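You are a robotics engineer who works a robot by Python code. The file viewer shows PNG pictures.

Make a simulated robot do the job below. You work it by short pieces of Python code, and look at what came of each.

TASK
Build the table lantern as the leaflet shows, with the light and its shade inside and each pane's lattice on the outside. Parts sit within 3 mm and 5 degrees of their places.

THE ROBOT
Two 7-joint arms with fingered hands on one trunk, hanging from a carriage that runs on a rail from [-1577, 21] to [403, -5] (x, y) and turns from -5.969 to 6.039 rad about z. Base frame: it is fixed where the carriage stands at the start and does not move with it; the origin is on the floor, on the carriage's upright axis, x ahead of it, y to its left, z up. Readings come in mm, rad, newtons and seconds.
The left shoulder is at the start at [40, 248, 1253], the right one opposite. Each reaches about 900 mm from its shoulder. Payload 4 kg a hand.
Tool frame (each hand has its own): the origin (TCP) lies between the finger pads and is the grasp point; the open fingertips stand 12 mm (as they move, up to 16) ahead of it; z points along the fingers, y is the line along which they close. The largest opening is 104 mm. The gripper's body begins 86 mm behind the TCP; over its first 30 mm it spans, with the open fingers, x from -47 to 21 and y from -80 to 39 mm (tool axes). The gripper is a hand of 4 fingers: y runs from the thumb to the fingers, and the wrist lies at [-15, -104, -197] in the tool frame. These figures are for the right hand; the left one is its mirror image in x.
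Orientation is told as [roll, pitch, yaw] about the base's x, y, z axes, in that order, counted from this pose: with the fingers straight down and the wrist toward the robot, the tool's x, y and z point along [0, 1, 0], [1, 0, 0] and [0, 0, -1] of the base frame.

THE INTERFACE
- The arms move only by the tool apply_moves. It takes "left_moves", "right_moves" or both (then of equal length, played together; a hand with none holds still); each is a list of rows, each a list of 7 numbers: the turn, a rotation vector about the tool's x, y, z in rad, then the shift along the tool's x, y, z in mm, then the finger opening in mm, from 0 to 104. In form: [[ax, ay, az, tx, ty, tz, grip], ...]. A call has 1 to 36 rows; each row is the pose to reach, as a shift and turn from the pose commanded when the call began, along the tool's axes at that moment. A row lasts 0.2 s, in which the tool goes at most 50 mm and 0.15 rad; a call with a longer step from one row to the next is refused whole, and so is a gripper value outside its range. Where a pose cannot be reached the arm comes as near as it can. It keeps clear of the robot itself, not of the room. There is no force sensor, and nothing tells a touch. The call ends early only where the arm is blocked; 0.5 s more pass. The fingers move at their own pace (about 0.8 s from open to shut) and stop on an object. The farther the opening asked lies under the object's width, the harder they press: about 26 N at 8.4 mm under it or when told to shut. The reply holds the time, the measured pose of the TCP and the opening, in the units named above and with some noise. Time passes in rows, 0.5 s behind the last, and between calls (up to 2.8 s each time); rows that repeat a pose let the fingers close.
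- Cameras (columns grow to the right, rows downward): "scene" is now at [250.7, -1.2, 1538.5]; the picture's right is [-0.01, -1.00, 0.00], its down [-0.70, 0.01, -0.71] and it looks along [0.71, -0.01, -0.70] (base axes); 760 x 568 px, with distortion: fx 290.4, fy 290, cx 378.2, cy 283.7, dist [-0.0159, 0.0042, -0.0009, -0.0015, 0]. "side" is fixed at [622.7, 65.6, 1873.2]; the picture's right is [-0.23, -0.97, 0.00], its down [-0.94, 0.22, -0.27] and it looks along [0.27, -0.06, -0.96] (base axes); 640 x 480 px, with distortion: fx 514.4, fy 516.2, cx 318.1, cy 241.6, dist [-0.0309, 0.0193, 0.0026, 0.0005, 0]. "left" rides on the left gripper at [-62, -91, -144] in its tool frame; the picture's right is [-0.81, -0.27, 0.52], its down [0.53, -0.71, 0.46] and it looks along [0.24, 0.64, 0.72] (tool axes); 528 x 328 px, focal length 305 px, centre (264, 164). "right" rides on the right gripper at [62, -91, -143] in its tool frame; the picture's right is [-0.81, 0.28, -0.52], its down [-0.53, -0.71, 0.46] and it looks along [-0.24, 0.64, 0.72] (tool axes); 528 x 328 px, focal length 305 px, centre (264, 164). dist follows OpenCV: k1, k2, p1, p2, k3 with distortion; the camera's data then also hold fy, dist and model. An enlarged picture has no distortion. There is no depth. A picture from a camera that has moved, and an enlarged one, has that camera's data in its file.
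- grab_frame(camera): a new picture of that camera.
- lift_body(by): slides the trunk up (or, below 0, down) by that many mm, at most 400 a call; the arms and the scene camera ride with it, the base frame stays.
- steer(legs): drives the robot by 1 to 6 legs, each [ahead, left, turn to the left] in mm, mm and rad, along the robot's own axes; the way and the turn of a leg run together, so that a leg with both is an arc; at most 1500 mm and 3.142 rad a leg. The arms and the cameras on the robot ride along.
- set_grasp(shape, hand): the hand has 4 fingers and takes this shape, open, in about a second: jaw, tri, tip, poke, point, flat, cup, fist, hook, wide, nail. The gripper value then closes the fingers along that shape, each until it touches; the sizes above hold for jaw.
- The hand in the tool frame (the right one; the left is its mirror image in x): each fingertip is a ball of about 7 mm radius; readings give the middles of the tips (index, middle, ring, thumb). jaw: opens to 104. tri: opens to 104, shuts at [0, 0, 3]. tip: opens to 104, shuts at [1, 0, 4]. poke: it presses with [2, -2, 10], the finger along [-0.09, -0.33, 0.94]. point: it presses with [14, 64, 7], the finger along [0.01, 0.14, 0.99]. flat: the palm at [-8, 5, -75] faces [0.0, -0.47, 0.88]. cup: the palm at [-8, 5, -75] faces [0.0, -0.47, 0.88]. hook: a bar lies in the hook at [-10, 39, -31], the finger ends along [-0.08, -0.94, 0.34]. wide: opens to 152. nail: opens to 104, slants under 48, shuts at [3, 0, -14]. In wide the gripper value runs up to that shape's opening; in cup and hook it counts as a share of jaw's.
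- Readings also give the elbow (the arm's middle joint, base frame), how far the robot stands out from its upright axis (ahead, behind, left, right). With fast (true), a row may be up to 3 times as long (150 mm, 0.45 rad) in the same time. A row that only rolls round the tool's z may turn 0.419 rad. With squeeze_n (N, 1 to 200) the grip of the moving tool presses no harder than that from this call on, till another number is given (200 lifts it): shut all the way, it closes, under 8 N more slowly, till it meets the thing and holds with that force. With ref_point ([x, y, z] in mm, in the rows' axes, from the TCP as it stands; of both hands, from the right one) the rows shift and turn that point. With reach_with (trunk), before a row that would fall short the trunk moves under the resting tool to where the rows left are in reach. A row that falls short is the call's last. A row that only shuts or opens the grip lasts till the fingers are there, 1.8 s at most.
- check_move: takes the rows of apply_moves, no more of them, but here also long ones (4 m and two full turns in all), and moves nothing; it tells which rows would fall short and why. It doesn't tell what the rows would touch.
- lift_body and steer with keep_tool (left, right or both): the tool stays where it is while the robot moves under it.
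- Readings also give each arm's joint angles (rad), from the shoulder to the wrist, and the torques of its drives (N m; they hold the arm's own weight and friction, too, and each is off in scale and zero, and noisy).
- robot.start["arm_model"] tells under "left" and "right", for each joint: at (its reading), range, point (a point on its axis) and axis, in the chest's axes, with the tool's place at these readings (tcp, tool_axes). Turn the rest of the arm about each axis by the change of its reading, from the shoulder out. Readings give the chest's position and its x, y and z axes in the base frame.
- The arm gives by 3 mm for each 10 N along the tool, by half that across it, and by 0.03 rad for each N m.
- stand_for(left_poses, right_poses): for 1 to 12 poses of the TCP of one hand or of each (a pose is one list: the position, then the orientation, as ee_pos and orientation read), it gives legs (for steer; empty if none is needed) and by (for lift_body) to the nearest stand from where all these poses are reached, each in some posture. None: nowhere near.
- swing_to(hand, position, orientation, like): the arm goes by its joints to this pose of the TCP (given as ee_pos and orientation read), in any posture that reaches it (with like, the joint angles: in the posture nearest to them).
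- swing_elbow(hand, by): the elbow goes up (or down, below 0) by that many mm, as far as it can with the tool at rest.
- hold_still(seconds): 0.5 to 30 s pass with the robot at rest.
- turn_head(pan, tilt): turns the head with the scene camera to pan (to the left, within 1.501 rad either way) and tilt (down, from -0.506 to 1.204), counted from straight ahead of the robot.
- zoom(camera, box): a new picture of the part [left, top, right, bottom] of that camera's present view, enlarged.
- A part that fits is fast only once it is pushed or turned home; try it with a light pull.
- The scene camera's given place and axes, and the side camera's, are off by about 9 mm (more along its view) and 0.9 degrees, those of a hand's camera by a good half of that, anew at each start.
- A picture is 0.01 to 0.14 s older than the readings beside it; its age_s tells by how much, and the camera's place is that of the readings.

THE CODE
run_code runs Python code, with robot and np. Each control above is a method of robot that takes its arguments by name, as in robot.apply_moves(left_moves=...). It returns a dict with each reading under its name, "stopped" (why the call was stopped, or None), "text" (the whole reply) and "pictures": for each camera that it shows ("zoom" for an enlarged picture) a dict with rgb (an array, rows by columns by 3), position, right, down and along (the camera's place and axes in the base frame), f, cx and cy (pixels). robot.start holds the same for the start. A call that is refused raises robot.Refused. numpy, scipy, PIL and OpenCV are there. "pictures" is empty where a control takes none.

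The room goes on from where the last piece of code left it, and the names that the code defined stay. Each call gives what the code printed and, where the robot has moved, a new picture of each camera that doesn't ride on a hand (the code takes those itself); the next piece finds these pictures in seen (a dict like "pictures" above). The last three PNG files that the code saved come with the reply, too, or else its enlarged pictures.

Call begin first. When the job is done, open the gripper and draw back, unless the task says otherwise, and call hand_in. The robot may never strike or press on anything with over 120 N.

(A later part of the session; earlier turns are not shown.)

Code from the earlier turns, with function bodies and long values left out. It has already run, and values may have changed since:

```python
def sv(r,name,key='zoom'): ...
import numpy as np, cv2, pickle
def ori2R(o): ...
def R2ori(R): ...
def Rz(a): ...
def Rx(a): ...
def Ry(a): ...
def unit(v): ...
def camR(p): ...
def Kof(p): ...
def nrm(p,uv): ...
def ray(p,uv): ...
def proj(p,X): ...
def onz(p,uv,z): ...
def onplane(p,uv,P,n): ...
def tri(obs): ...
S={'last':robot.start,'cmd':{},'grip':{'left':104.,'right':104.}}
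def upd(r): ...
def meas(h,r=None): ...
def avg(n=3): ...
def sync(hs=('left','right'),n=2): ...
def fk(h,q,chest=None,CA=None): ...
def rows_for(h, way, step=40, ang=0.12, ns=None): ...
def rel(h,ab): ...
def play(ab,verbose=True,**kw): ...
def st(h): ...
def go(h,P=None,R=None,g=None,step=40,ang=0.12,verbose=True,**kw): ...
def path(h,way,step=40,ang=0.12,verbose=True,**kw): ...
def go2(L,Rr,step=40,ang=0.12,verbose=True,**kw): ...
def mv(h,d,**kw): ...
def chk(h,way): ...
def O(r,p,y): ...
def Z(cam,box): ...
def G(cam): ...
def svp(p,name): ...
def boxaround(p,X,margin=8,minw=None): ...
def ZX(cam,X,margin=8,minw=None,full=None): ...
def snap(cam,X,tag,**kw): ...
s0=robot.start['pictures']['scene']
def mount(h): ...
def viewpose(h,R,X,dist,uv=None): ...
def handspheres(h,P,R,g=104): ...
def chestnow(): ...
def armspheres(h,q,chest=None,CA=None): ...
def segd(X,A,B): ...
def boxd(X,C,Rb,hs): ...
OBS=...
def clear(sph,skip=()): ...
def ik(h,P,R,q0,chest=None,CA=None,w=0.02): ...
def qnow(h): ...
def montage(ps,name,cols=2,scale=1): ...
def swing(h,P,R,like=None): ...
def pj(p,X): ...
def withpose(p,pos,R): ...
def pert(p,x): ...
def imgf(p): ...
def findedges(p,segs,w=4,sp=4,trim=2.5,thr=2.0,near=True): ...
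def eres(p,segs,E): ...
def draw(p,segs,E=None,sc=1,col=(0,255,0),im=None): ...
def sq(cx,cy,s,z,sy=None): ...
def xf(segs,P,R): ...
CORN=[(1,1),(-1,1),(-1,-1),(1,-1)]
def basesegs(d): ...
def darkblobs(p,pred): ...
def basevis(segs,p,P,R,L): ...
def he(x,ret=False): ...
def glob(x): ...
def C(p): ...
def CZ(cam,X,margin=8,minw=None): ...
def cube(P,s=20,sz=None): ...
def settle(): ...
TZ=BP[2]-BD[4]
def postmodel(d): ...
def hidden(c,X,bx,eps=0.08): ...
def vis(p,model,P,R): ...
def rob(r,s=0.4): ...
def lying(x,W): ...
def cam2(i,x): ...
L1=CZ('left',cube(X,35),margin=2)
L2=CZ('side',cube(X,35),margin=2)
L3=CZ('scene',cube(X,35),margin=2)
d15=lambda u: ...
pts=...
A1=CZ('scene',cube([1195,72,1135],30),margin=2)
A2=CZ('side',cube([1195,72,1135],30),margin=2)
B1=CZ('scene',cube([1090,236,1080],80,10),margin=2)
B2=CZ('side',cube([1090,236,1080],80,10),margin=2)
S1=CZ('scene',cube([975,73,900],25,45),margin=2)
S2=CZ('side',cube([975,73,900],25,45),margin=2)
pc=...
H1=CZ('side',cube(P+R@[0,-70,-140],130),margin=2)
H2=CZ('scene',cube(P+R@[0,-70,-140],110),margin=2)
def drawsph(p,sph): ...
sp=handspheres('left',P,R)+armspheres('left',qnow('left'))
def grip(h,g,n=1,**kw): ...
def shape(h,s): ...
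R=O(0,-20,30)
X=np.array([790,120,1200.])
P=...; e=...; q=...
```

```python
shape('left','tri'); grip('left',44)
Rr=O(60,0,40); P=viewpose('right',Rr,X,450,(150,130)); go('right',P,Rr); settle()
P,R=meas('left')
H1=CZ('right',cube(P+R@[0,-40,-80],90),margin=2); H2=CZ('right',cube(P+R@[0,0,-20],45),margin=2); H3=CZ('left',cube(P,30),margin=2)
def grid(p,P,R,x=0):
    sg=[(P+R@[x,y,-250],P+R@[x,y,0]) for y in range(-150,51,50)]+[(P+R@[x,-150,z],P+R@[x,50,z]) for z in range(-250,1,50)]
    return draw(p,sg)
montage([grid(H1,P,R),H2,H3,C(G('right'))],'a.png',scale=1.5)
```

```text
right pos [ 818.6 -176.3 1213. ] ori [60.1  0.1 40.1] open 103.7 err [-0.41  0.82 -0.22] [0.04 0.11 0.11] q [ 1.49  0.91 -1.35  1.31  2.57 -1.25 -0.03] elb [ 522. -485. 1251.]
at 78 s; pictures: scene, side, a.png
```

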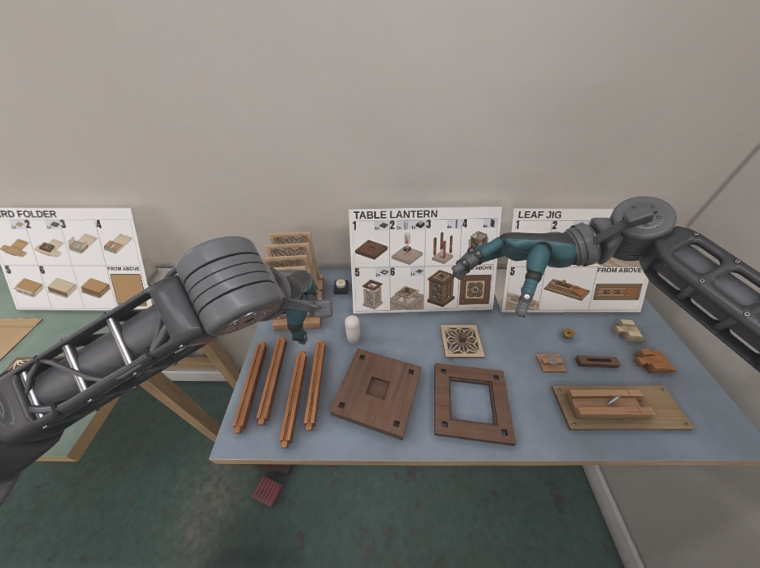

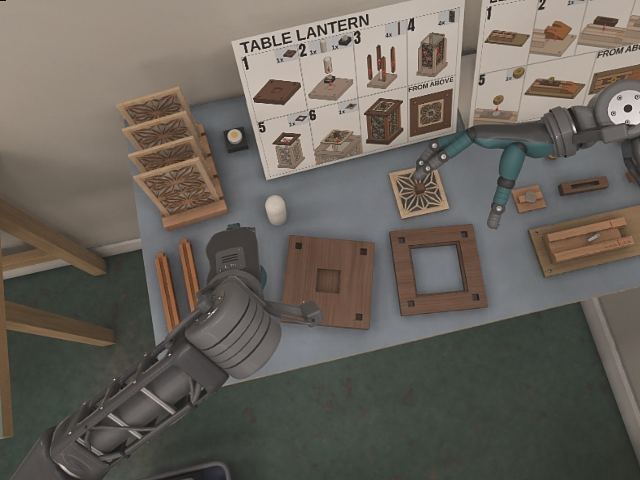

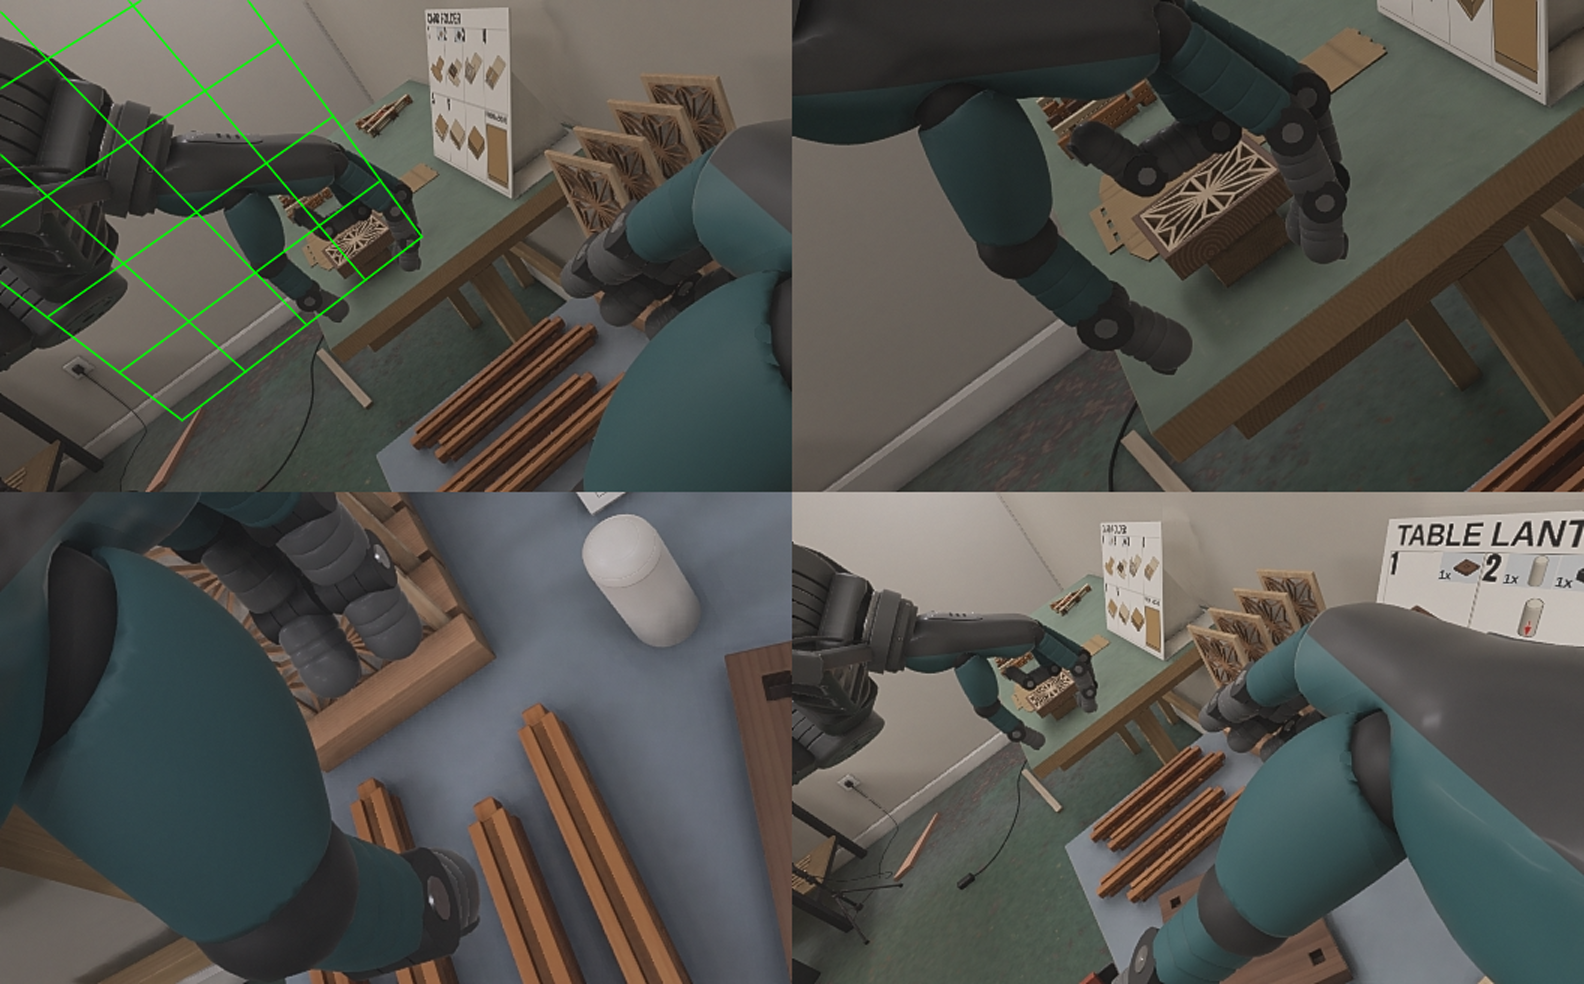

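```python
lib8=r'''
def handspheres(h,P,R,g=104,shp='jaw'):
    s=-1 if h=='left' else 1; L=[]
    xs={'jaw':[(6,12),(-11,-11),(-28,-34)],'tri':[(8.5,12),(-8.5,-11)],'tip':[(0,11)]}[shp]
    for xt,xb in xs:
        L+=[((xt,g/2+7,3),7.5),((xt*.7+xb*.3,g*.42+17,-13),9),((xt*.4+xb*.6,g/4+30,-35),11),((xb,g/8+26,-53),12)]
    if shp!='jaw': L+=[((-25,-7,-55),8),((-28,0,-40),9),((-31,22,-42),11)]
    if shp=='tip': L+=[((-9,-4,-46),8),((-10,8,-35),9),((-11,28,-38),11)]
    for x in (-31,-13,5):
        for t in np.linspace(0,1,6): L.append(((x,18-88*t,-74-76*t),18))
    L+=[((0,-g/2-8,2),8),((2,-g*.42-22,-14),10),((4,-g/4-38,-35),11),((6,-g/8-45,-55),14),((6,-45,-80),18),((0,-62,-112),20)]
    L+=[((-15,-88,-176),39),((65,-99,-153),23),((42,-108,-172),14),((20,-112,-185),16)]
    return [(P+R@np.array([s*c[0],c[1],c[2]]),r) for c,r in L]
def wedged(X):
    T=np.array([[1052,863.],[1200,1128],[1243,863]]); p=X[[0,2]]
    d=min(segd(p,T[i],T[(i+1)%3]) for i in range(3))
    cr=[(T[(i+1)%3]-T[i])[0]*(p-T[i])[1]-(T[(i+1)%3]-T[i])[1]*(p-T[i])[0] for i in range(3)]
    if all(c<0 for c in cr): d=0
    dy=X[1]-72.5
    return np.hypot(d,max(dy,0)) if (d>0 or dy>0) else -1
def clear(sph,skip=()):
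    o={k:round(float(min(boxd(c,*v)-r for c,r in sph))) for k,v in OBS.items() if k not in skip}
    o['leaflet']=round(float(min(wedged(c)-r for c,r in sph))); return o
def stand(x,y,hd,z=1253.):
    return np.array([x,y,z]),Rz(hd)
'''
open('lib8.py','w').write(lib8); exec(lib8)
OBS.pop('leaflet',None)
OBS['rack']=(np.array([1096,230,876.]),Rz(0.07),np.array([101,64,13.]))
for i,(cx_,cy_) in enumerate([(1025.3,226.3),(1067.5,229.6),(1117.6,233),(1168.5,236.7)]):
    OBS['pane%d'%i]=(np.array([cx_,cy_,975.]),Rz(0.07),np.array([6,57,104.]))
OBS['wall']=(np.array([1362,0,1000.]),np.eye(3),np.array([100,2000,1000.]))
OBS['shade']=(np.array([967.5,64.7,904.]),np.eye(3),np.array([19,19,41.]))
LP=np.array([1154,112.3,894.])
for stn in [stand(400,-5,0),stand(400,-5,-0.3),stand(350,-4,0)]:
  for yaw in (0,10,15,20,25,30):
    R=O(0,0,yaw); q,e=ik('left',LP,R,qnow('left'),*stn)
    c=clear(handspheres('left',LP,R,52,'tri'),('table','base')); a=clear(armspheres('left',q,*stn),('table','base'))
    print(yaw,round(e,2),q,{k:v for k,v in c.items() if v<45},{k:v for k,v in a.items() if v<45})
print(robot.stand_for(left_poses=[[*LP.tolist(),0,0,0.3],[1154,112,1130,0,0,0.3],[808,-2,900,0,0,0]])['text'])
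```

```text
0 0.0 [ 1.17  0.24 -1.24  0.85  0.73 -0.95  0.72] {'rack': 44, 'pane0': 13, 'pane1': 6, 'pane2': 15, 'pane3': 18, 'leaflet': 16} {'pane0': -23, 'pane1': -24, 'pane2': 8}
10 0.0 [ 1.18  0.2  -1.27  0.83  0.64 -1.03  0.93] {'rack': 38, 'pane0': 26, 'pane1': 22, 'pane2': 19, 'pane3': 15, 'leaflet': 8} {'pane0': -13, 'pane1': -6, 'pane2': 20}
15 0.0 [ 1.19  0.18 -1.28  0.8   0.61 -1.07  1.02] {'rack': 35, 'pane0': 33, 'pane1': 29, 'pane2': 21, 'pane3': 15, 'leaflet': 4} {'pane0': -6, 'pane1': 3, 'pane2': 27}
20 0.0 [ 1.2   0.15 -1.29  0.77  0.59 -1.11  1.11] {'rack': 33, 'pane0': 41, 'pane1': 34, 'pane2': 21, 'pane3': 14, 'leaflet': 1} {'pane0': 1, 'pane1': 12, 'pane2': 33}
25 0.0 [ 1.21  0.11 -1.3   0.72  0.57 -1.15  1.19] {'rack': 30, 'pane1': 39, 'pane2': 21, 'pane3': 15, 'leaflet': -3} {'pane0': 8, 'pane1': 21, 'pane2': 39}
30 0.0 [ 1.22  0.07 -1.31  0.66  0.56 -1.18  1.26] {'rack': 28, 'pane1': 42, 'pane2': 21, 'pane3': 16, 'leaflet': -6} {'pane0': 16, 'pane1': 30}
0 0.0 [ 1.03  0.78 -1.17  1.33  0.69 -1.05  0.95] {'rack': 44, 'pane0': 13, 'pane1': 6, 'pane2': 15, 'pane3': 18, 'leaflet': 16} {'pane0': -31, 'pane1': -20, 'pane2': 8}
10 0.0 [ 1.04  0.75 -1.18  1.32  0.62 -1.16  1.14] {'rack': 38, 'pane0': 26, 'pane1': 22, 'pane2': 19, 'pane3': 15, 'leaflet': 8} {'pane0': -24, 'pane1': -2, 'pane2': 21}
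15 0.0 [ 1.05  0.72 -1.19  1.31  0.59 -1.22  1.22] {'rack': 35, 'pane0': 33, 'pane1': 29, 'pane2': 21, 'pane3': 15, 'leaflet': 4} {'pane0': -19, 'pane1': 6, 'pane2': 28}
20 0.0 [ 1.05  0.7  -1.19  1.29  0.57 -1.27  1.3 ] {'rack': 33, 'pane0': 41, 'pane1': 34, 'pane2': 21, 'pane3': 14, 'leaflet': 1} {'pane0': -12, 'pane1': 15, 'pane2': 34}
25 0.0 [ 1.06  0.67 -1.2   1.27  0.55 -1.33  1.38] {'rack': 30, 'pane1': 39, 'pane2': 21, 'pane3': 15, 'leaflet': -3} {'pane0': -5, 'pane1': 19, 'pane2': 41}
30 0.0 [ 1.07  0.65 -1.2   1.24  0.54 -1.38  1.45] {'rack': 28, 'pane1': 42, 'pane2': 21, 'pane3': 16, 'leaflet': -6} {'pane0': 2, 'pane1': 23, 'leaflet': 43}
0 0.8 [ 1.27 -0.1  -0.92  0.18  0.64 -0.74  0.36] {'rack': 44, 'pane0': 13, 'pane1': 6, 'pane2': 15, 'pane3': 18, 'leaflet': 16} {'pane0': -32, 'pane1': -24, 'pane2': 18}
10 0.97 [ 1.27 -0.12 -0.95  0.18  0.51 -0.79  0.63] {'rack': 38, 'pane0': 26, 'pane1': 22, 'pane2': 19, 'pane3': 15, 'leaflet': 8} {'pane0': -16, 'pane1': -8, 'pane2': 29}
15 1.16 [ 1.27 -0.13 -0.96  0.18  0.44 -0.82  0.75] {'rack': 35, 'pane0': 33, 'pane1': 29, 'pane2': 21, 'pane3': 15, 'leaflet': 4} {'pane0': -8, 'pane1': 0, 'pane2': 35}
20 1.41 [ 1.27 -0.14 -0.97  0.18  0.4  -0.86  0.87] {'rack': 33, 'pane0': 41, 'pane1': 34, 'pane2': 21, 'pane3': 14, 'leaflet': 1} {'pane0': 0, 'pane1': 8, 'pane2': 41}
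25 1.71 [ 1.27 -0.15 -1.02  0.18  0.4  -0.89  0.98] {'rack': 30, 'pane1': 39, 'pane2': 21, 'pane3': 15, 'leaflet': -3} {'pane0': 8, 'pane1': 15}
30 2.07 [ 1.27 -0.16 -1.02  0.18  0.35 -0.93  1.08] {'rack': 28, 'pane1': 42, 'pane2': 21, 'pane3': 16, 'leaflet': -6} {'pane0': 14, 'pane1': 22}
legs: [[146.0, -3.2, 0.0], [0.0, 0.0, -0.524]]
by: 0.0
at 78 s; pictures: scene, side
```

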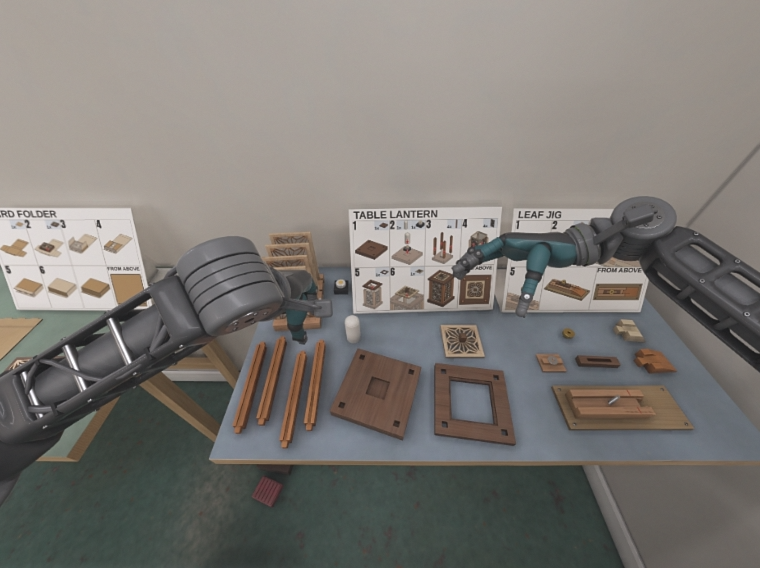

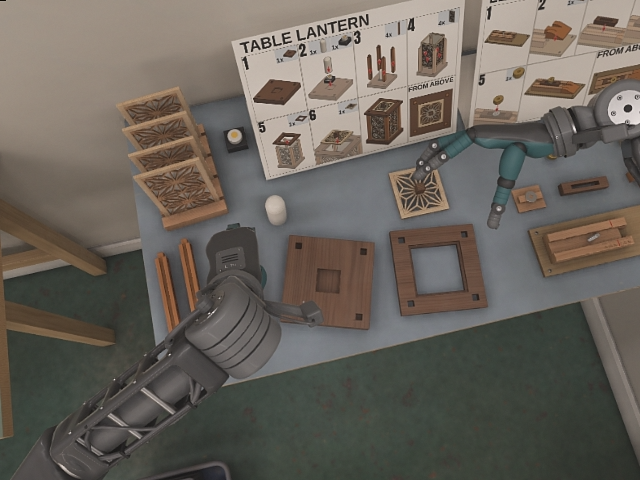

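```python
lib9=r'''
_hs0=handspheres
def handspheres(h,P,R,g=104,shp='jaw'):
    s=-1 if h=='left' else 1
    return _hs0(h,P,R,g,shp)+[(P+R@np.array([-15*s,-68,-149]),38)]
def armspheres(h,q,chest=None,CA=None):
    if chest is None: chest,CA=chestnow()
    P,R,pts,ax=fk(h,q,chest,CA); L=[(pts[5],50)]
    u=np.cross(ax[5],ax[6]); v=np.cross(ax[5],u)
    for k in (-30,30):
        for a in np.arange(8)*np.pi/4: L.append((pts[5]+ax[5]*k+31*(np.cos(a)*u+np.sin(a)*v),19))
    for s in np.linspace(0,0.8,7): L.append((pts[3]+(pts[5]-pts[3])*s,55))
    return L
'''
open('lib9.py','w').write(lib9); exec(lib9)
def vclear(sph):
    Cc=np.array([c for c,r in sph]); rr=np.array([r for c,r in sph]); o={}
    for k,(c0,Rb,hs) in OBS.items():
        q=np.abs((Cc-c0)@Rb)-hs; o[k]=float((np.linalg.norm(np.maximum(q,0),axis=1)+np.minimum(q.max(1),0)-rr).min())
    T=np.array([[1052,863.],[1200,1128],[1243,863]]); p=Cc[:,[0,2]]; ds=[];ins=np.ones(len(p),bool)
    for i in range(3):
        A,B=T[i],T[(i+1)%3]; t=np.clip((p-A)@(B-A)/((B-A)@(B-A)),0,1); ds.append(np.linalg.norm(p-A-t[:,None]*(B-A),axis=1))
        ins&=((B-A)[0]*(p-A)[:,1]-(B-A)[1]*(p-A)[:,0])<0
    d=np.where(ins,0,np.min(ds,0)); o['leaflet']=float((np.hypot(d,np.maximum(Cc[:,1]-72.5,0))-rr).min()); return o
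def clear(sph,skip=()): return {k:round(v) for k,v in vclear(sph).items() if k not in skip}
res=[]
for h in ('left','right'):
    s_=-1 if h=='left' else 1
    for yaw in range(-100,101,5):
        for tx in (-8,-4,0,4,8):
            for ty in range(-70,71,5):
                R=O(0,0,yaw)@Rx(np.radians(tx))@Ry(np.radians(ty))
                sp=handspheres(h,LP,R,44,'tri' if abs(ty)<=10 else 'tip')+[(LP+R@np.array([-15*s_,-104,-197]),62)]
                c=vclear(sp); c.pop('table'); res.append((min(c.values()),h,yaw,tx,ty,min(c,key=c.get)))
res.sort(reverse=True)
for r in res[:12]: print(r)
print()
for r in [r for r in res if abs(r[4])<=10][:12]: print(r)
```

```text
(12.193643837579643, 'right', 35, -8, -25, 'leaflet')
(10.676977880185099, 'right', 35, -4, -20, 'pane0')
(9.541732410289551, 'right', 40, -8, -30, 'pane2')
(9.233279602017461, 'right', 40, -4, -25, 'leaflet')
(8.99190222604631, 'right', 35, -8, -20, 'leaflet')
(8.894681704675293, 'right', 40, -8, -25, 'leaflet')
(8.887687003886185, 'right', 40, 0, -20, 'leaflet')
(8.471676199867687, 'right', 40, 0, -25, 'pane0')
(8.016243899651798, 'right', 40, -4, -20, 'leaflet')
(7.396972676841656, 'right', 45, 8, -20, 'leaflet')
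(7.352586352196383, 'left', 15, 8, 0, 'leaflet')
(7.295626270815745, 'right', 45, 4, -25, 'leaflet')

(7.352586352196383, 'left', 15, 8, 0, 'leaflet')
(5.830303484941197, 'left', 15, 4, 0, 'leaflet')
(5.822973915052131, 'left', 0, 8, 5, 'pane1')
(5.26734728832195, 'left', 5, -4, 5, 'leaflet')
(5.21229430962957, 'left', 20, -4, -5, 'pane0')
(5.1722587331831775, 'left', 5, 4, 5, 'leaflet')
(5.150095834737609, 'left', 5, 0, 5, 'leaflet')
(5.067724434007758, 'left', 25, 4, -5, 'leaflet')
(5.0631360746770575, 'left', 5, -8, 5, 'leaflet')
(4.950920846553558, 'left', 20, -8, -5, 'leaflet')
(4.890893831646142, 'left', 5, 8, 5, 'leaflet')
(4.72872138419757, 'left', 20, 8, 0, 'leaflet')
at 78 s; pictures: none, as the robot has not moved
```

```python
print('right wall',onz(s0,(600,495),0),onz(s0,(640,565),0))
OBS['rwall']=(np.array([600,-900,1000.]),np.eye(3),np.array([2000,100,1000.]))
res=[]
stn=stand(400,-5,-0.3,1353.)
q0,e=ik('left',[1154,120,882],O(10,0,0),qnow('left'),*stn); print(q0,e)
for dy in (4,7,10):
  for yaw in (-5,0,5):
    for ro in (6,9,12,15):
      for pi in (-4,0):
        P=np.array([1154,112.3+dy,882]); R=Rx(np.radians(ro))@O(0,pi,yaw)
        q,e=ik('left',P,R,q0,*stn)
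        c=vclear(handspheres('left',P,R,62,'tri')); a=vclear(armspheres('left',q,*stn)); c.pop('table')
        res.append((round(min(min(c.values()),min(a.values())),1),dy,yaw,ro,pi,{k:round(v) for k,v in c.items() if v<20},{k:round(v) for k,v in a.items() if v<25},round(e,2)))
res.sort(key=lambda r:-r[0])
for r in res[:12]: print(r)
```

```text
right wall [ 476.09 -977.22   -0.  ] [  254.35 -1009.26    -0.  ]
[ 0.97  0.61 -1.31  1.05  0.52 -0.95  1.  ] 3.3656918611684235e-05
(1.3, 10, 5, 12, -4, {'leaflet': 3}, {'pane0': 1}, np.float64(0.0))
(0.4, 7, 5, 12, -4, {'leaflet': 0}, {'pane0': 3}, np.float64(0.0))
(0.3, 10, 0, 15, -4, {'leaflet': 0}, {'pane0': 1}, np.float64(0.0))
(-0.7, 4, 5, 9, -4, {'leaflet': 3}, {'pane0': -1}, np.float64(0.0))
(-1.2, 4, 0, 12, -4, {'leaflet': 0}, {'pane0': -1}, np.float64(0.0))
(-1.7, 10, 5, 12, 0, {'leaflet': 0}, {'pane0': -2}, np.float64(0.0))
(-2.2, 10, 5, 15, -4, {'leaflet': -2}, {'pane0': 7}, np.float64(0.0))
(-2.4, 7, 5, 9, -4, {'leaflet': 6}, {'pane0': -2, 'pane1': 25}, np.float64(0.0))
(-2.5, 7, 5, 12, 0, {'leaflet': -3}, {'pane0': 0}, np.float64(0.0))
(-2.6, 4, 5, 12, -4, {'leaflet': -3}, {'pane0': 5}, np.float64(0.0))
(-2.6, 10, 0, 15, 0, {'leaflet': -3}, {'pane0': -1}, np.float64(0.0))
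(-2.7, 7, 0, 15, -4, {'leaflet': -3}, {'pane0': 3}, np.float64(0.0))
at 78 s; pictures: none, as the robot has not moved
```

```python
from scipy.optimize import minimize
def lightclear(sph): 
    return min(min(boxd(c,np.array([1154,112.3,873.5]),np.eye(3),np.array([22,22,10.])),boxd(c,np.array([1154,112.3,885]),np.eye(3),np.array([14,14,12.5])))-r for c,r in sph)
out=[]
rng=np.random.default_rng(0)
for h in ('left','right'):
  s_=-1 if h=='left' else 1
  for shp,g in (('tip',0),('tip',70),('tip',104),('tri',70),('tri',104)):
    tipc=np.array([0,g/2+7,3.]); best=None
    def ev(x):
        R=O(*x); P=np.array([1187,112.3,878.])-R@tipc
        hs=handspheres(h,P,R,g,shp); sp=hs+[(P+R@np.array([-15*s_,-104,-197]),62)]
        c=vclear(sp); c['table']+=15; c['light']=lightclear(hs)+18; return c
    for k in range(6):
        s=minimize(lambda x:-min(ev(x).values()),rng.uniform([-30,-30,-60],[30,40,60]),method='Nelder-Mead',options=dict(maxfev=150,initial_simplex=None))
        if best is None or s.fun<best.fun: best=s
    print(h,shp,g,round(-best.fun,1),best.x,{k:round(v) for k,v in ev(best.x).items() if v<25})
r=shape('left','point'); print(r['left_fingertips']); settle(); P,R=meas('left')
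H1=CZ('right',cube(P+R@[0,0,-50],70),margin=2); H2=CZ('side',cube(P+R@[0,0,-50],70),margin=2); H3=C(G('left'))
montage([grid(H1,P,R),H2,H3],'a.png',scale=1.2)
```

```text
left tip 0 10.5 [-27.47  35.7  101.38] {'table': 22, 'rack': 11, 'pane0': 21, 'pane1': 11, 'pane2': 11, 'pane3': 12, 'leaflet': 11, 'light': 13}
left tip 70 8.9 [ 3.38 15.76  0.96] {'table': 22, 'pane1': 9, 'pane2': 9, 'pane3': 24, 'leaflet': 9, 'light': 22}
left tip 104 7.8 [-3.16 20.35 10.78] {'table': 22, 'pane1': 8, 'pane2': 8, 'pane3': 17, 'leaflet': 8, 'light': 22}
left tri 70 0.7 [  6.55  29.14 -64.24] {'table': 21, 'rack': 23, 'pane2': 10, 'pane3': 1, 'leaflet': 1, 'light': 14}
left tri 104 13.6 [ 1.42 27.9  -0.03] {'table': 22, 'pane2': 14, 'pane3': 21, 'leaflet': 14, 'light': 21}
right tip 0 9.5 [-31.4    4.78  52.29] {'table': 22, 'rack': 18, 'pane0': 18, 'pane1': 18, 'pane2': 19, 'pane3': 10, 'leaflet': 9, 'light': 10}
right tip 70 -1.8 [-11.82  13.17  24.16] {'table': 22, 'pane0': -2, 'pane1': -2, 'leaflet': -2, 'light': 22}
right tip 104 -2.7 [-7.34 29.6  20.12] {'table': 22, 'pane1': -3, 'pane2': -3, 'leaflet': -3, 'light': 22}
right tri 70 -4.2 [ -5.94  28.53 -60.94] {'table': 21, 'rack': 22, 'wall': 7, 'pane2': 12, 'pane3': -4, 'leaflet': -4, 'light': 14}
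right tri 104 -11.0 [-0.96 43.41 59.1 ] {'table': 22, 'wall': -7, 'pane2': 19, 'pane3': 23, 'leaflet': -11, 'light': 14}
[[-13.2, 67.9, -2.2], [10.6, -7.5, -52.2], [24.9, -10.3, -59.4], [-26.2, 38.3, -24.7]]
at 80 s; pictures: scene, side, a.png
```

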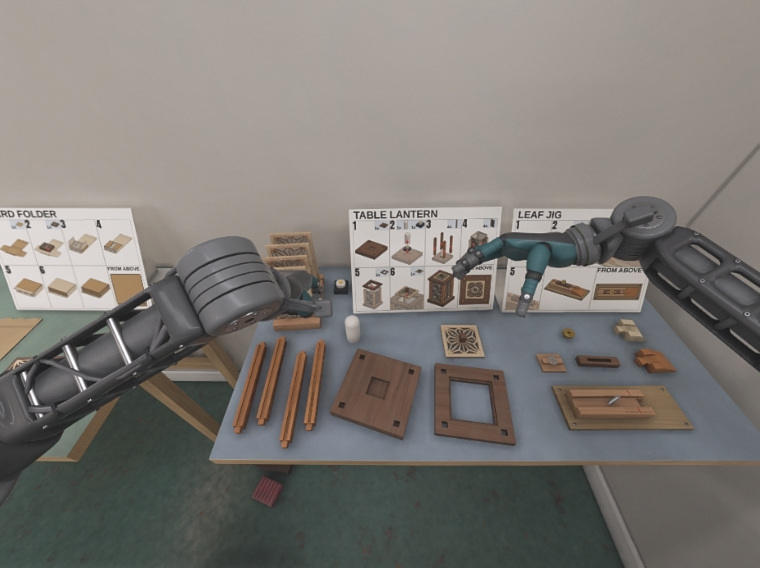

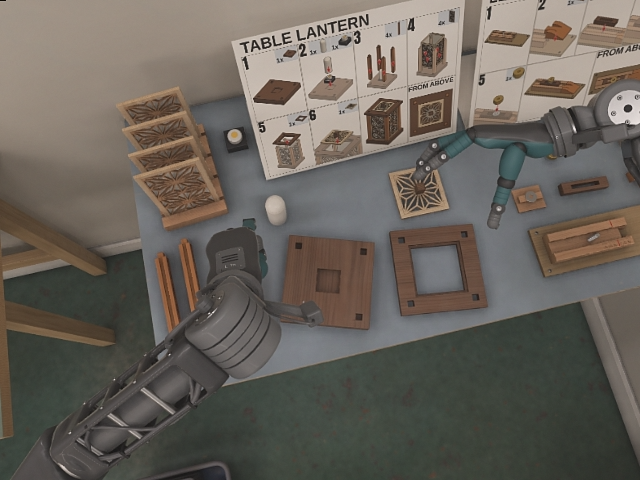

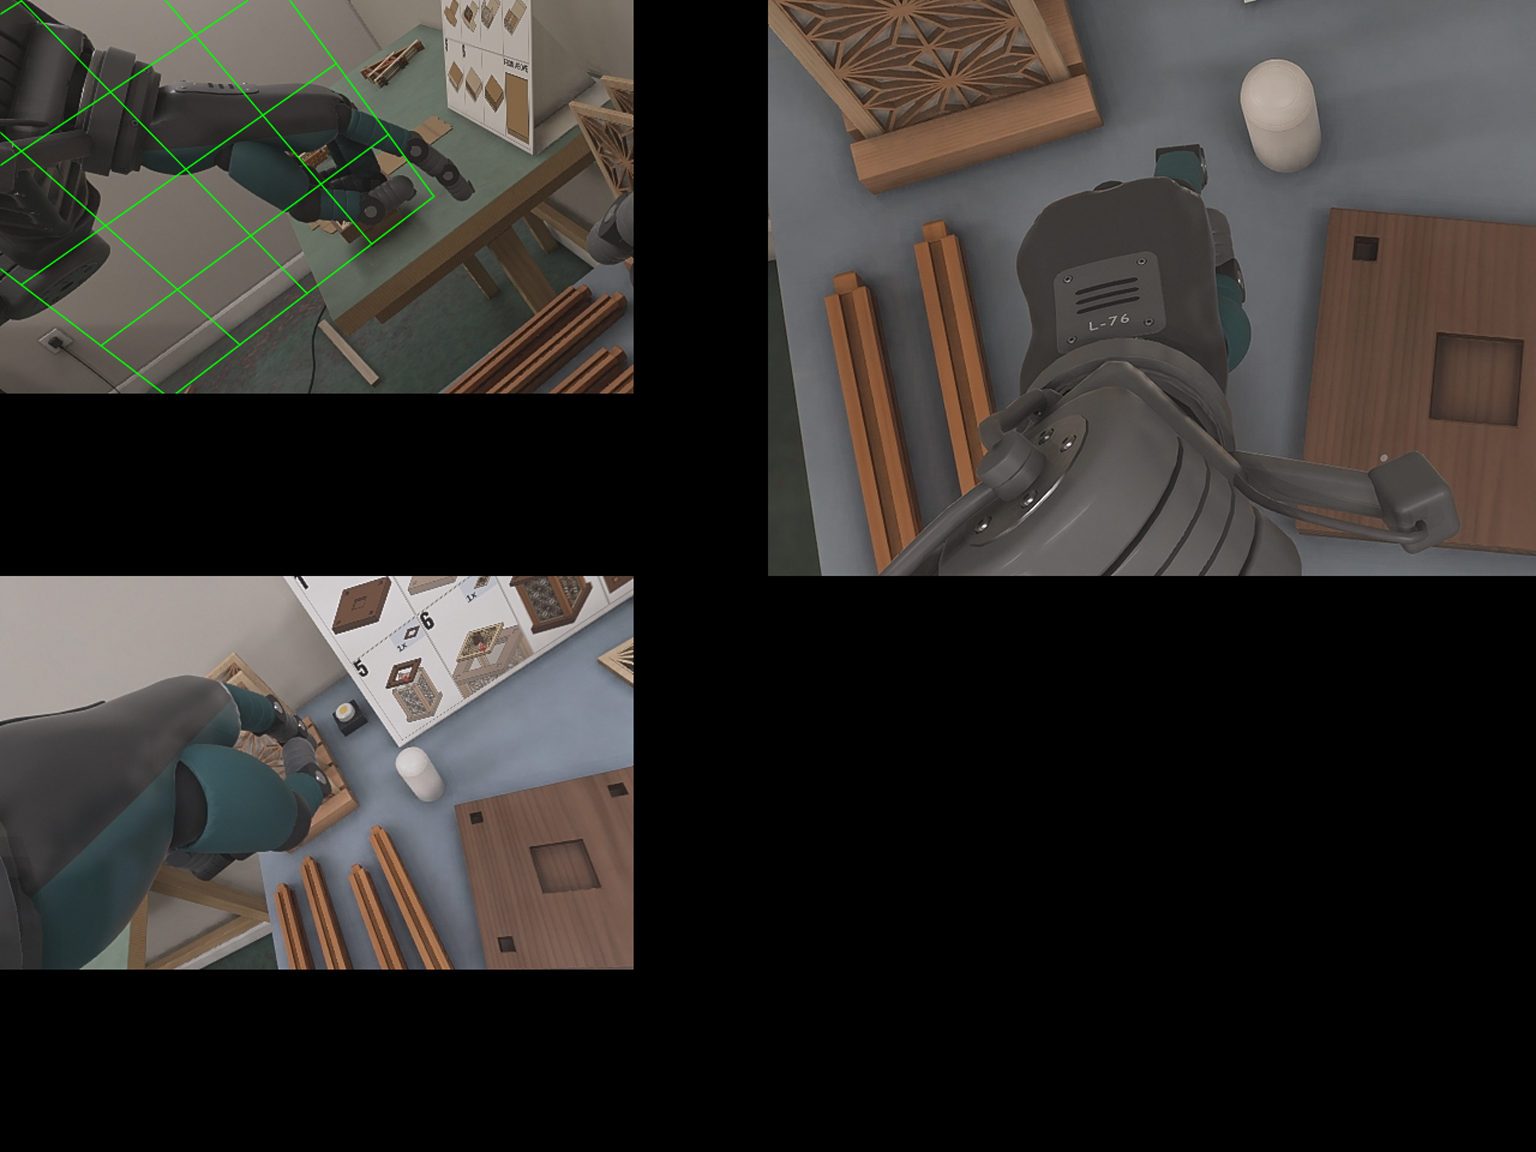

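```python
shape('left','tri')
go('right',[720,-330,1170],O(0,0,10))
r=upd(robot.lift_body(by=110))
r=upd(robot.steer(legs=[[144,-3,0],[0,0,-0.5]])); print(r['text'])
r=upd(robot.turn_head(pan=0.62,tilt=0.9))
sync(n=1)
RD=O(1.4,28,0); PDg=np.array([1187,112.3,877.5])-RD@np.array([0,59,3.])
print(PDg)
q=qnow('left')
for d in ([-100,0,240],[0,0,240],[0,0,120],[0,0,50],[0,0,0],[-60,0,0],[-120,0,0]):
    q,e=ik('left',PDg+d,RD,q); print(d,round(e,2),q,{k:v for k,v in clear(handspheres('left',PDg+d,RD,104,'tri')+armspheres('left',q)).items() if v<40})
print(chk('left',[(PDg+d,RD,None) for d in ([-100,0,240],[0,0,240],[0,0,120],[0,0,0],[-120,0,0])]))
```

```text
right pos [ 721.2 -331.2 1167.1] ori [-0.  -0.1  9.7] open 103.7 err [ 1.2 -1.2 -2.9] [ 0.02 -0.11 -0.26] q [ 1.74  1.5  -1.43  2.22  1.42 -1.26  0.59] elb [ 350. -572. 1278.]
time_s: 88.4
left_ee_pos: [934.2, -160.9, 1259.5]
left_orientation: [-0.002, -0.002, -0.503]
left_opening: 101.2
left_shape: tri
left_fingertips: [[-9.0, 59.4, 1.9], [8.8, 58.5, 4.0], [24.7, -7.6, -56.0], [0.0, -59.9, 2.1]]
left_joint angles: [1.344, 0.674, -1.066, 1.957, 0.929, -1.691, 1.063]
left_joint torques: [17.15, 1.5, 8.05, 2.88, -0.49, 0.57, 0.04]
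left_elbow: [869.2, 228.0, 1322.2]
right_ee_pos: [646.7, -516.5, 1278.3]
right_orientation: [0.0, 0.0, -0.328]
right_opening: 103.7
right_shape: jaw
right_fingertips: [[6.1, 58.7, 3.1], [-10.8, 58.6, 4.6], [-27.5, 58.6, 0.0], [-0.7, -59.1, 1.9]]
right_joint angles: [1.848, 1.497, -1.524, 2.211, 1.436, -1.271, 0.585]
right_joint torques: [8.29, -4.76, 6.22, -2.12, -0.69, 0.5, -0.19]
right_elbow: [205.8, -551.8, 1381.0]
trunk travel left (down, up): [-490.0, 273.0]
robot x, y, heading: [398.4, -3.5, -0.493]
stands out: [625.0, 94.0, 506.0, 639.0]
chest position: [394.7, -4.7, 1368.4]
chest axes: [[0.8803, -0.4744, 0.0], [0.4744, 0.8803, 0.0001], [-0.0001, 0.0, 1.0]]
head pan, tilt: [-0.012, 0.778]
[1136.31  112.23  907.85]
[-100, 0, 240] 0.0 [ 1.14  1.19 -1.03  1.69  1.29 -1.65  0.91] {}
[0, 0, 240] 0.0 [ 1.27  0.95 -1.07  1.2   1.2  -1.63  0.65] {'leaflet': 21}
[0, 0, 120] 0.0 [ 1.1   0.91 -1.11  1.12  1.17 -1.4   0.65] {'pane2': 38, 'pane3': 22, 'leaflet': 14}
[0, 0, 50] 0.0 [ 1.02  0.85 -1.14  1.    1.16 -1.27  0.62] {'pane2': 32, 'pane3': 21, 'leaflet': 14}
[0, 0, 0] 0.0 [ 0.97  0.77 -1.15  0.87  1.15 -1.17  0.57] {'table': 6, 'pane0': 31, 'pane1': 21, 'pane2': 18, 'pane3': 21, 'leaflet': 14}
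[-60, 0, 0] 0.0 [ 0.87  0.95 -1.16  1.25  1.12 -1.18  0.79] {'table': 6, 'rack': 38, 'shade': 37, 'pane0': 19, 'pane1': 12, 'pane2': 17, 'pane3': 37, 'leaflet': 14}
[-120, 0, 0] 0.0 [ 0.79  1.08 -1.18  1.53  1.08 -1.18  0.97] {'table': 6, 'rack': 34, 'shade': 17, 'pane0': 8, 'pane1': 13, 'leaflet': 17}
every row is in reach
left fingertips at the last pose, as now bent (base frame): [[1066.0, 104.0, 879.0], [1066.0, 122.0, 877.0], [1035.0, 136.0, 962.0], [961.0, 112.0, 935.0]]
at 90 s; pictures: scene, side
```

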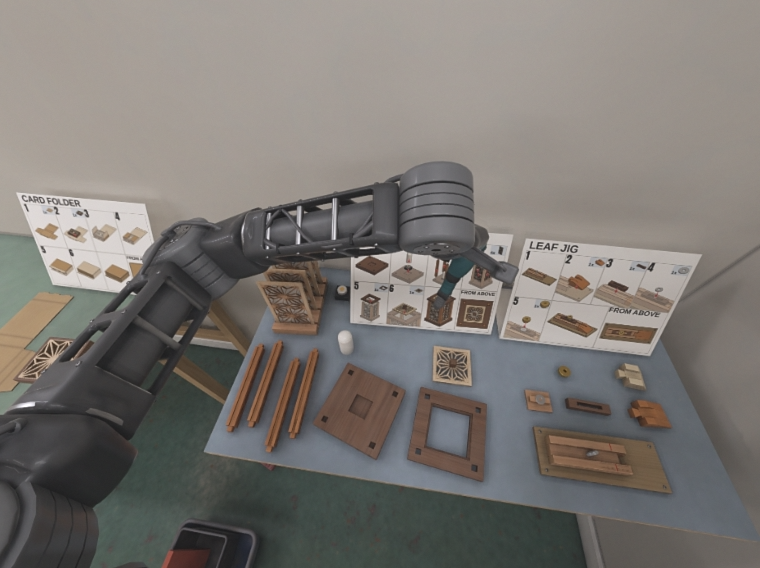

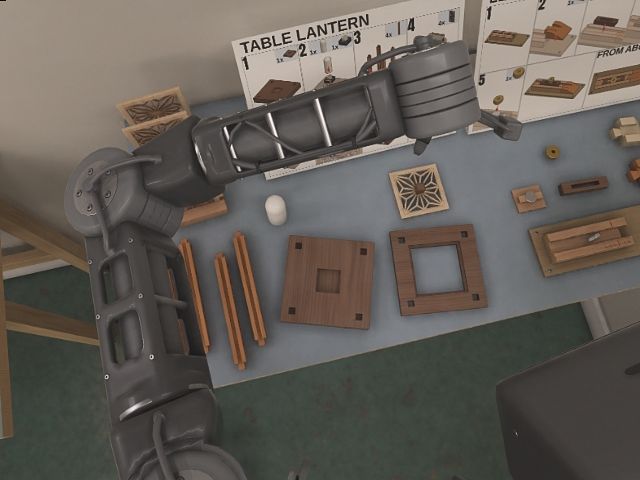

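```python
path('left',[(PDg+[-110,0,260],RD,None),(PDg+[-10,0,220],RD,None)]); settle(); st('left')
def live(h,g=None,shp='jaw',skip=(),lim=45):
    P,R=meas(h); return {k:v for k,v in clear(handspheres(h,P,R,S['grip'][h] if g is None else g,shp)+armspheres(h,qnow(h)),skip).items() if v<lim}
print(live('left',shp='tri'))
F1=C(G('left')); L4=CZ('left',cube([1154,112,880],35),margin=2); L5=CZ('scene',cube([1140,112,1000],100,140),margin=2)
def lightmodel(s=44,hh=20):
    sg=sq(0,0,s,hh)+sq(0,0,s,0)+[(np.array([a*s/2,b*s/2,0.]),np.array([a*s/2,b*s/2,hh])) for a,b in CORN]
    return sg,[((-s/2,-s/2,0),(s/2,s/2,hh)),((-13,-13,0),(13,13,hh+13))]
montage([F1,draw(L4,vis(L4,lightmodel(),np.array([1154,112.3,TZ]),Rz(0)))],'a.png',scale=1.5); svp(L5,'b.png')
```

```text
left pos [1126.9  111.4 1128. ] ori [ 1.5 28.1  0.2] open 101.2 err [ 0.59 -0.83  0.15] [0.08 0.08 0.19] q [ 1.17  0.96 -0.99  1.25  1.16 -1.62  0.67] elb [ 844.  323. 1306.]
left pos [1127.1  110.6 1128.4] ori [ 1.5 28.1  0.3] open 101.2 err [ 0.79 -1.63  0.55] [0.08 0.13 0.3 ] q [ 1.17  0.96 -0.99  1.25  1.16 -1.62  0.67] elb [ 842.  321. 1306.]
{'leaflet': 17}
at 93 s; pictures: scene, side, a.png, b.png
```

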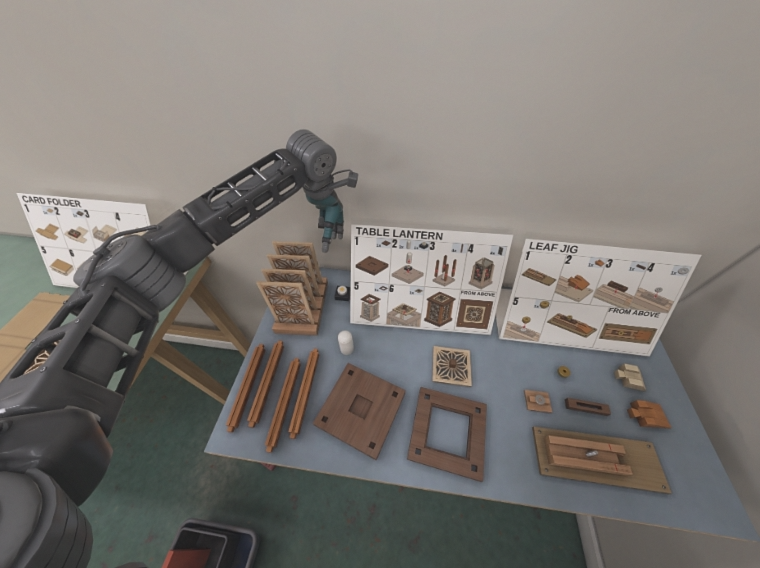

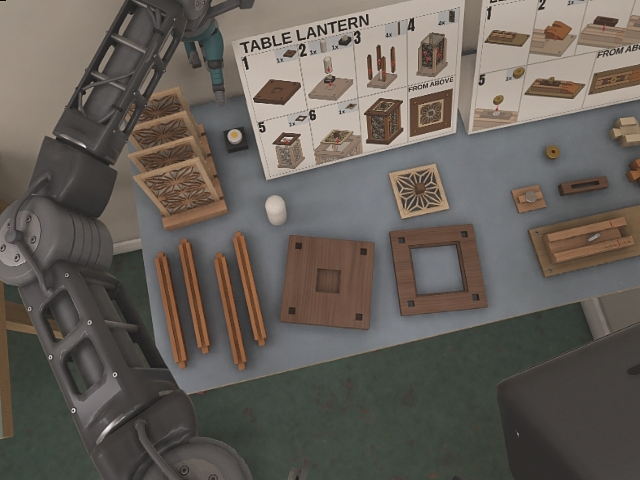

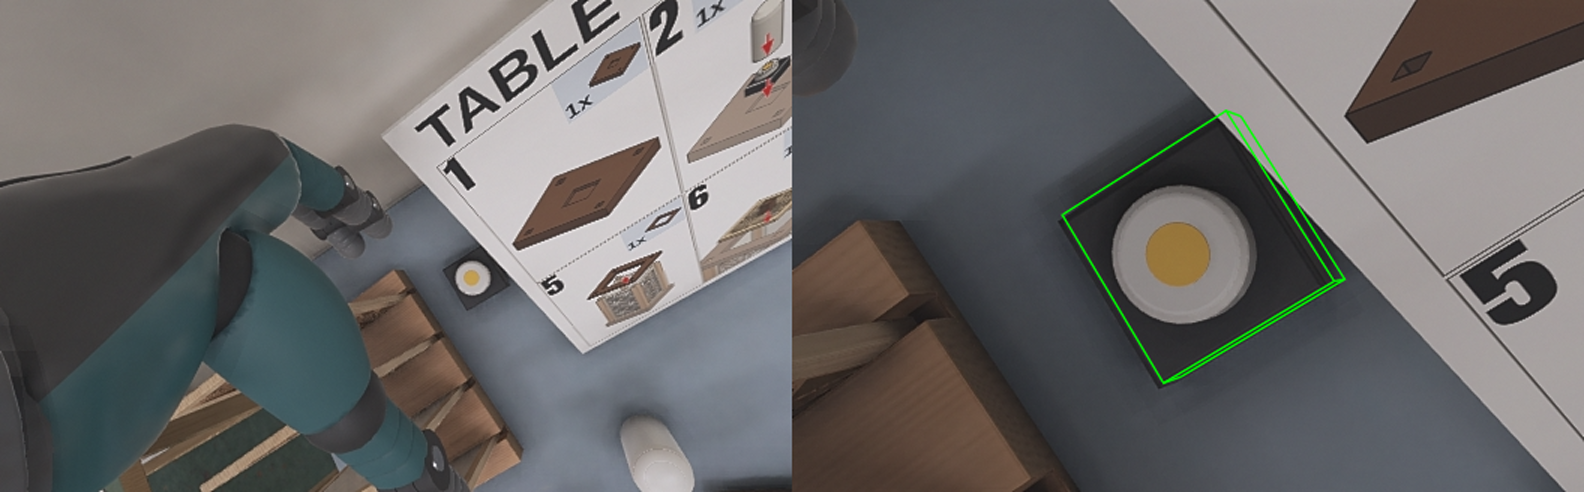

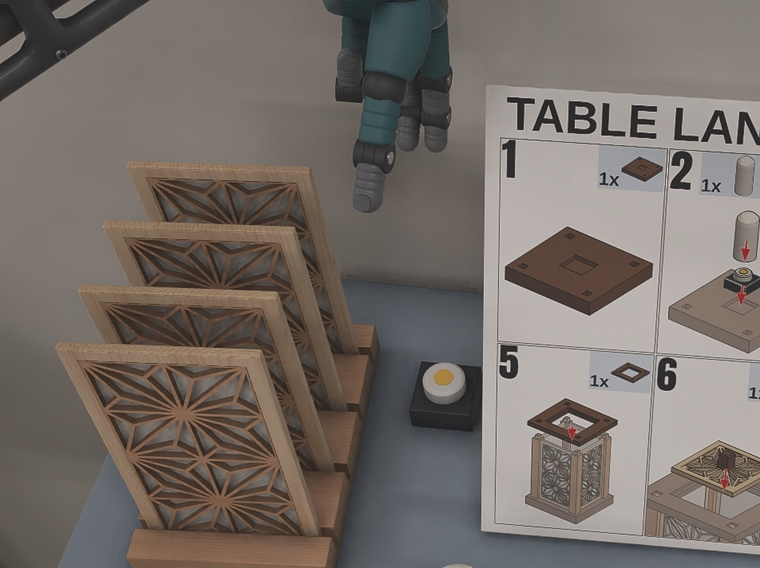

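```python
path('left',[(PDg+[2,1,130],RD,None)],step=25); print(live('left',shp='tri'))
path('left',[(PDg+[2,1,55],RD,None)],step=15); settle(); st('left'); print(live('left',shp='tri'))
L5=CZ('scene',cube([1130,112,1040],90,150),margin=2); L6=CZ('side',cube([1130,112,1040],90,150),margin=2)
montage([L5,L6],'a.png'); montage([G('left')],'b.png',cols=1,scale=1.5)
```

```text
left pos [1137.5  113.6 1040.8] ori [ 1.5 28.   0.3] open 101.2 err [-0.81  0.37  2.95] [0.08 0.02 0.24] q [ 1.06  0.9  -1.    1.13  1.12 -1.46  0.63] elb [ 836.  310. 1276.]
{'pane2': 37, 'pane3': 25, 'leaflet': 16}
left pos [1137.2  112.9  962.2] ori [ 1.4 28.   0.2] open 101.2 err [-1.11 -0.33 -0.65] [0.03 0.02 0.16] q [ 0.99  0.84 -1.06  1.01  1.11 -1.3   0.61] elb [ 837.  291. 1251.]
left pos [1137.9  114.   963.3] ori [ 1.4 28.   0.2] open 101.2 err [-0.41  0.77  0.45] [0.03 0.02 0.16] q [ 0.99  0.84 -1.06  1.01  1.11 -1.3   0.61] elb [ 836.  293. 1252.]
{'pane2': 32, 'pane3': 19, 'leaflet': 16}
at 97 s; pictures: scene, side, a.png, b.png
```

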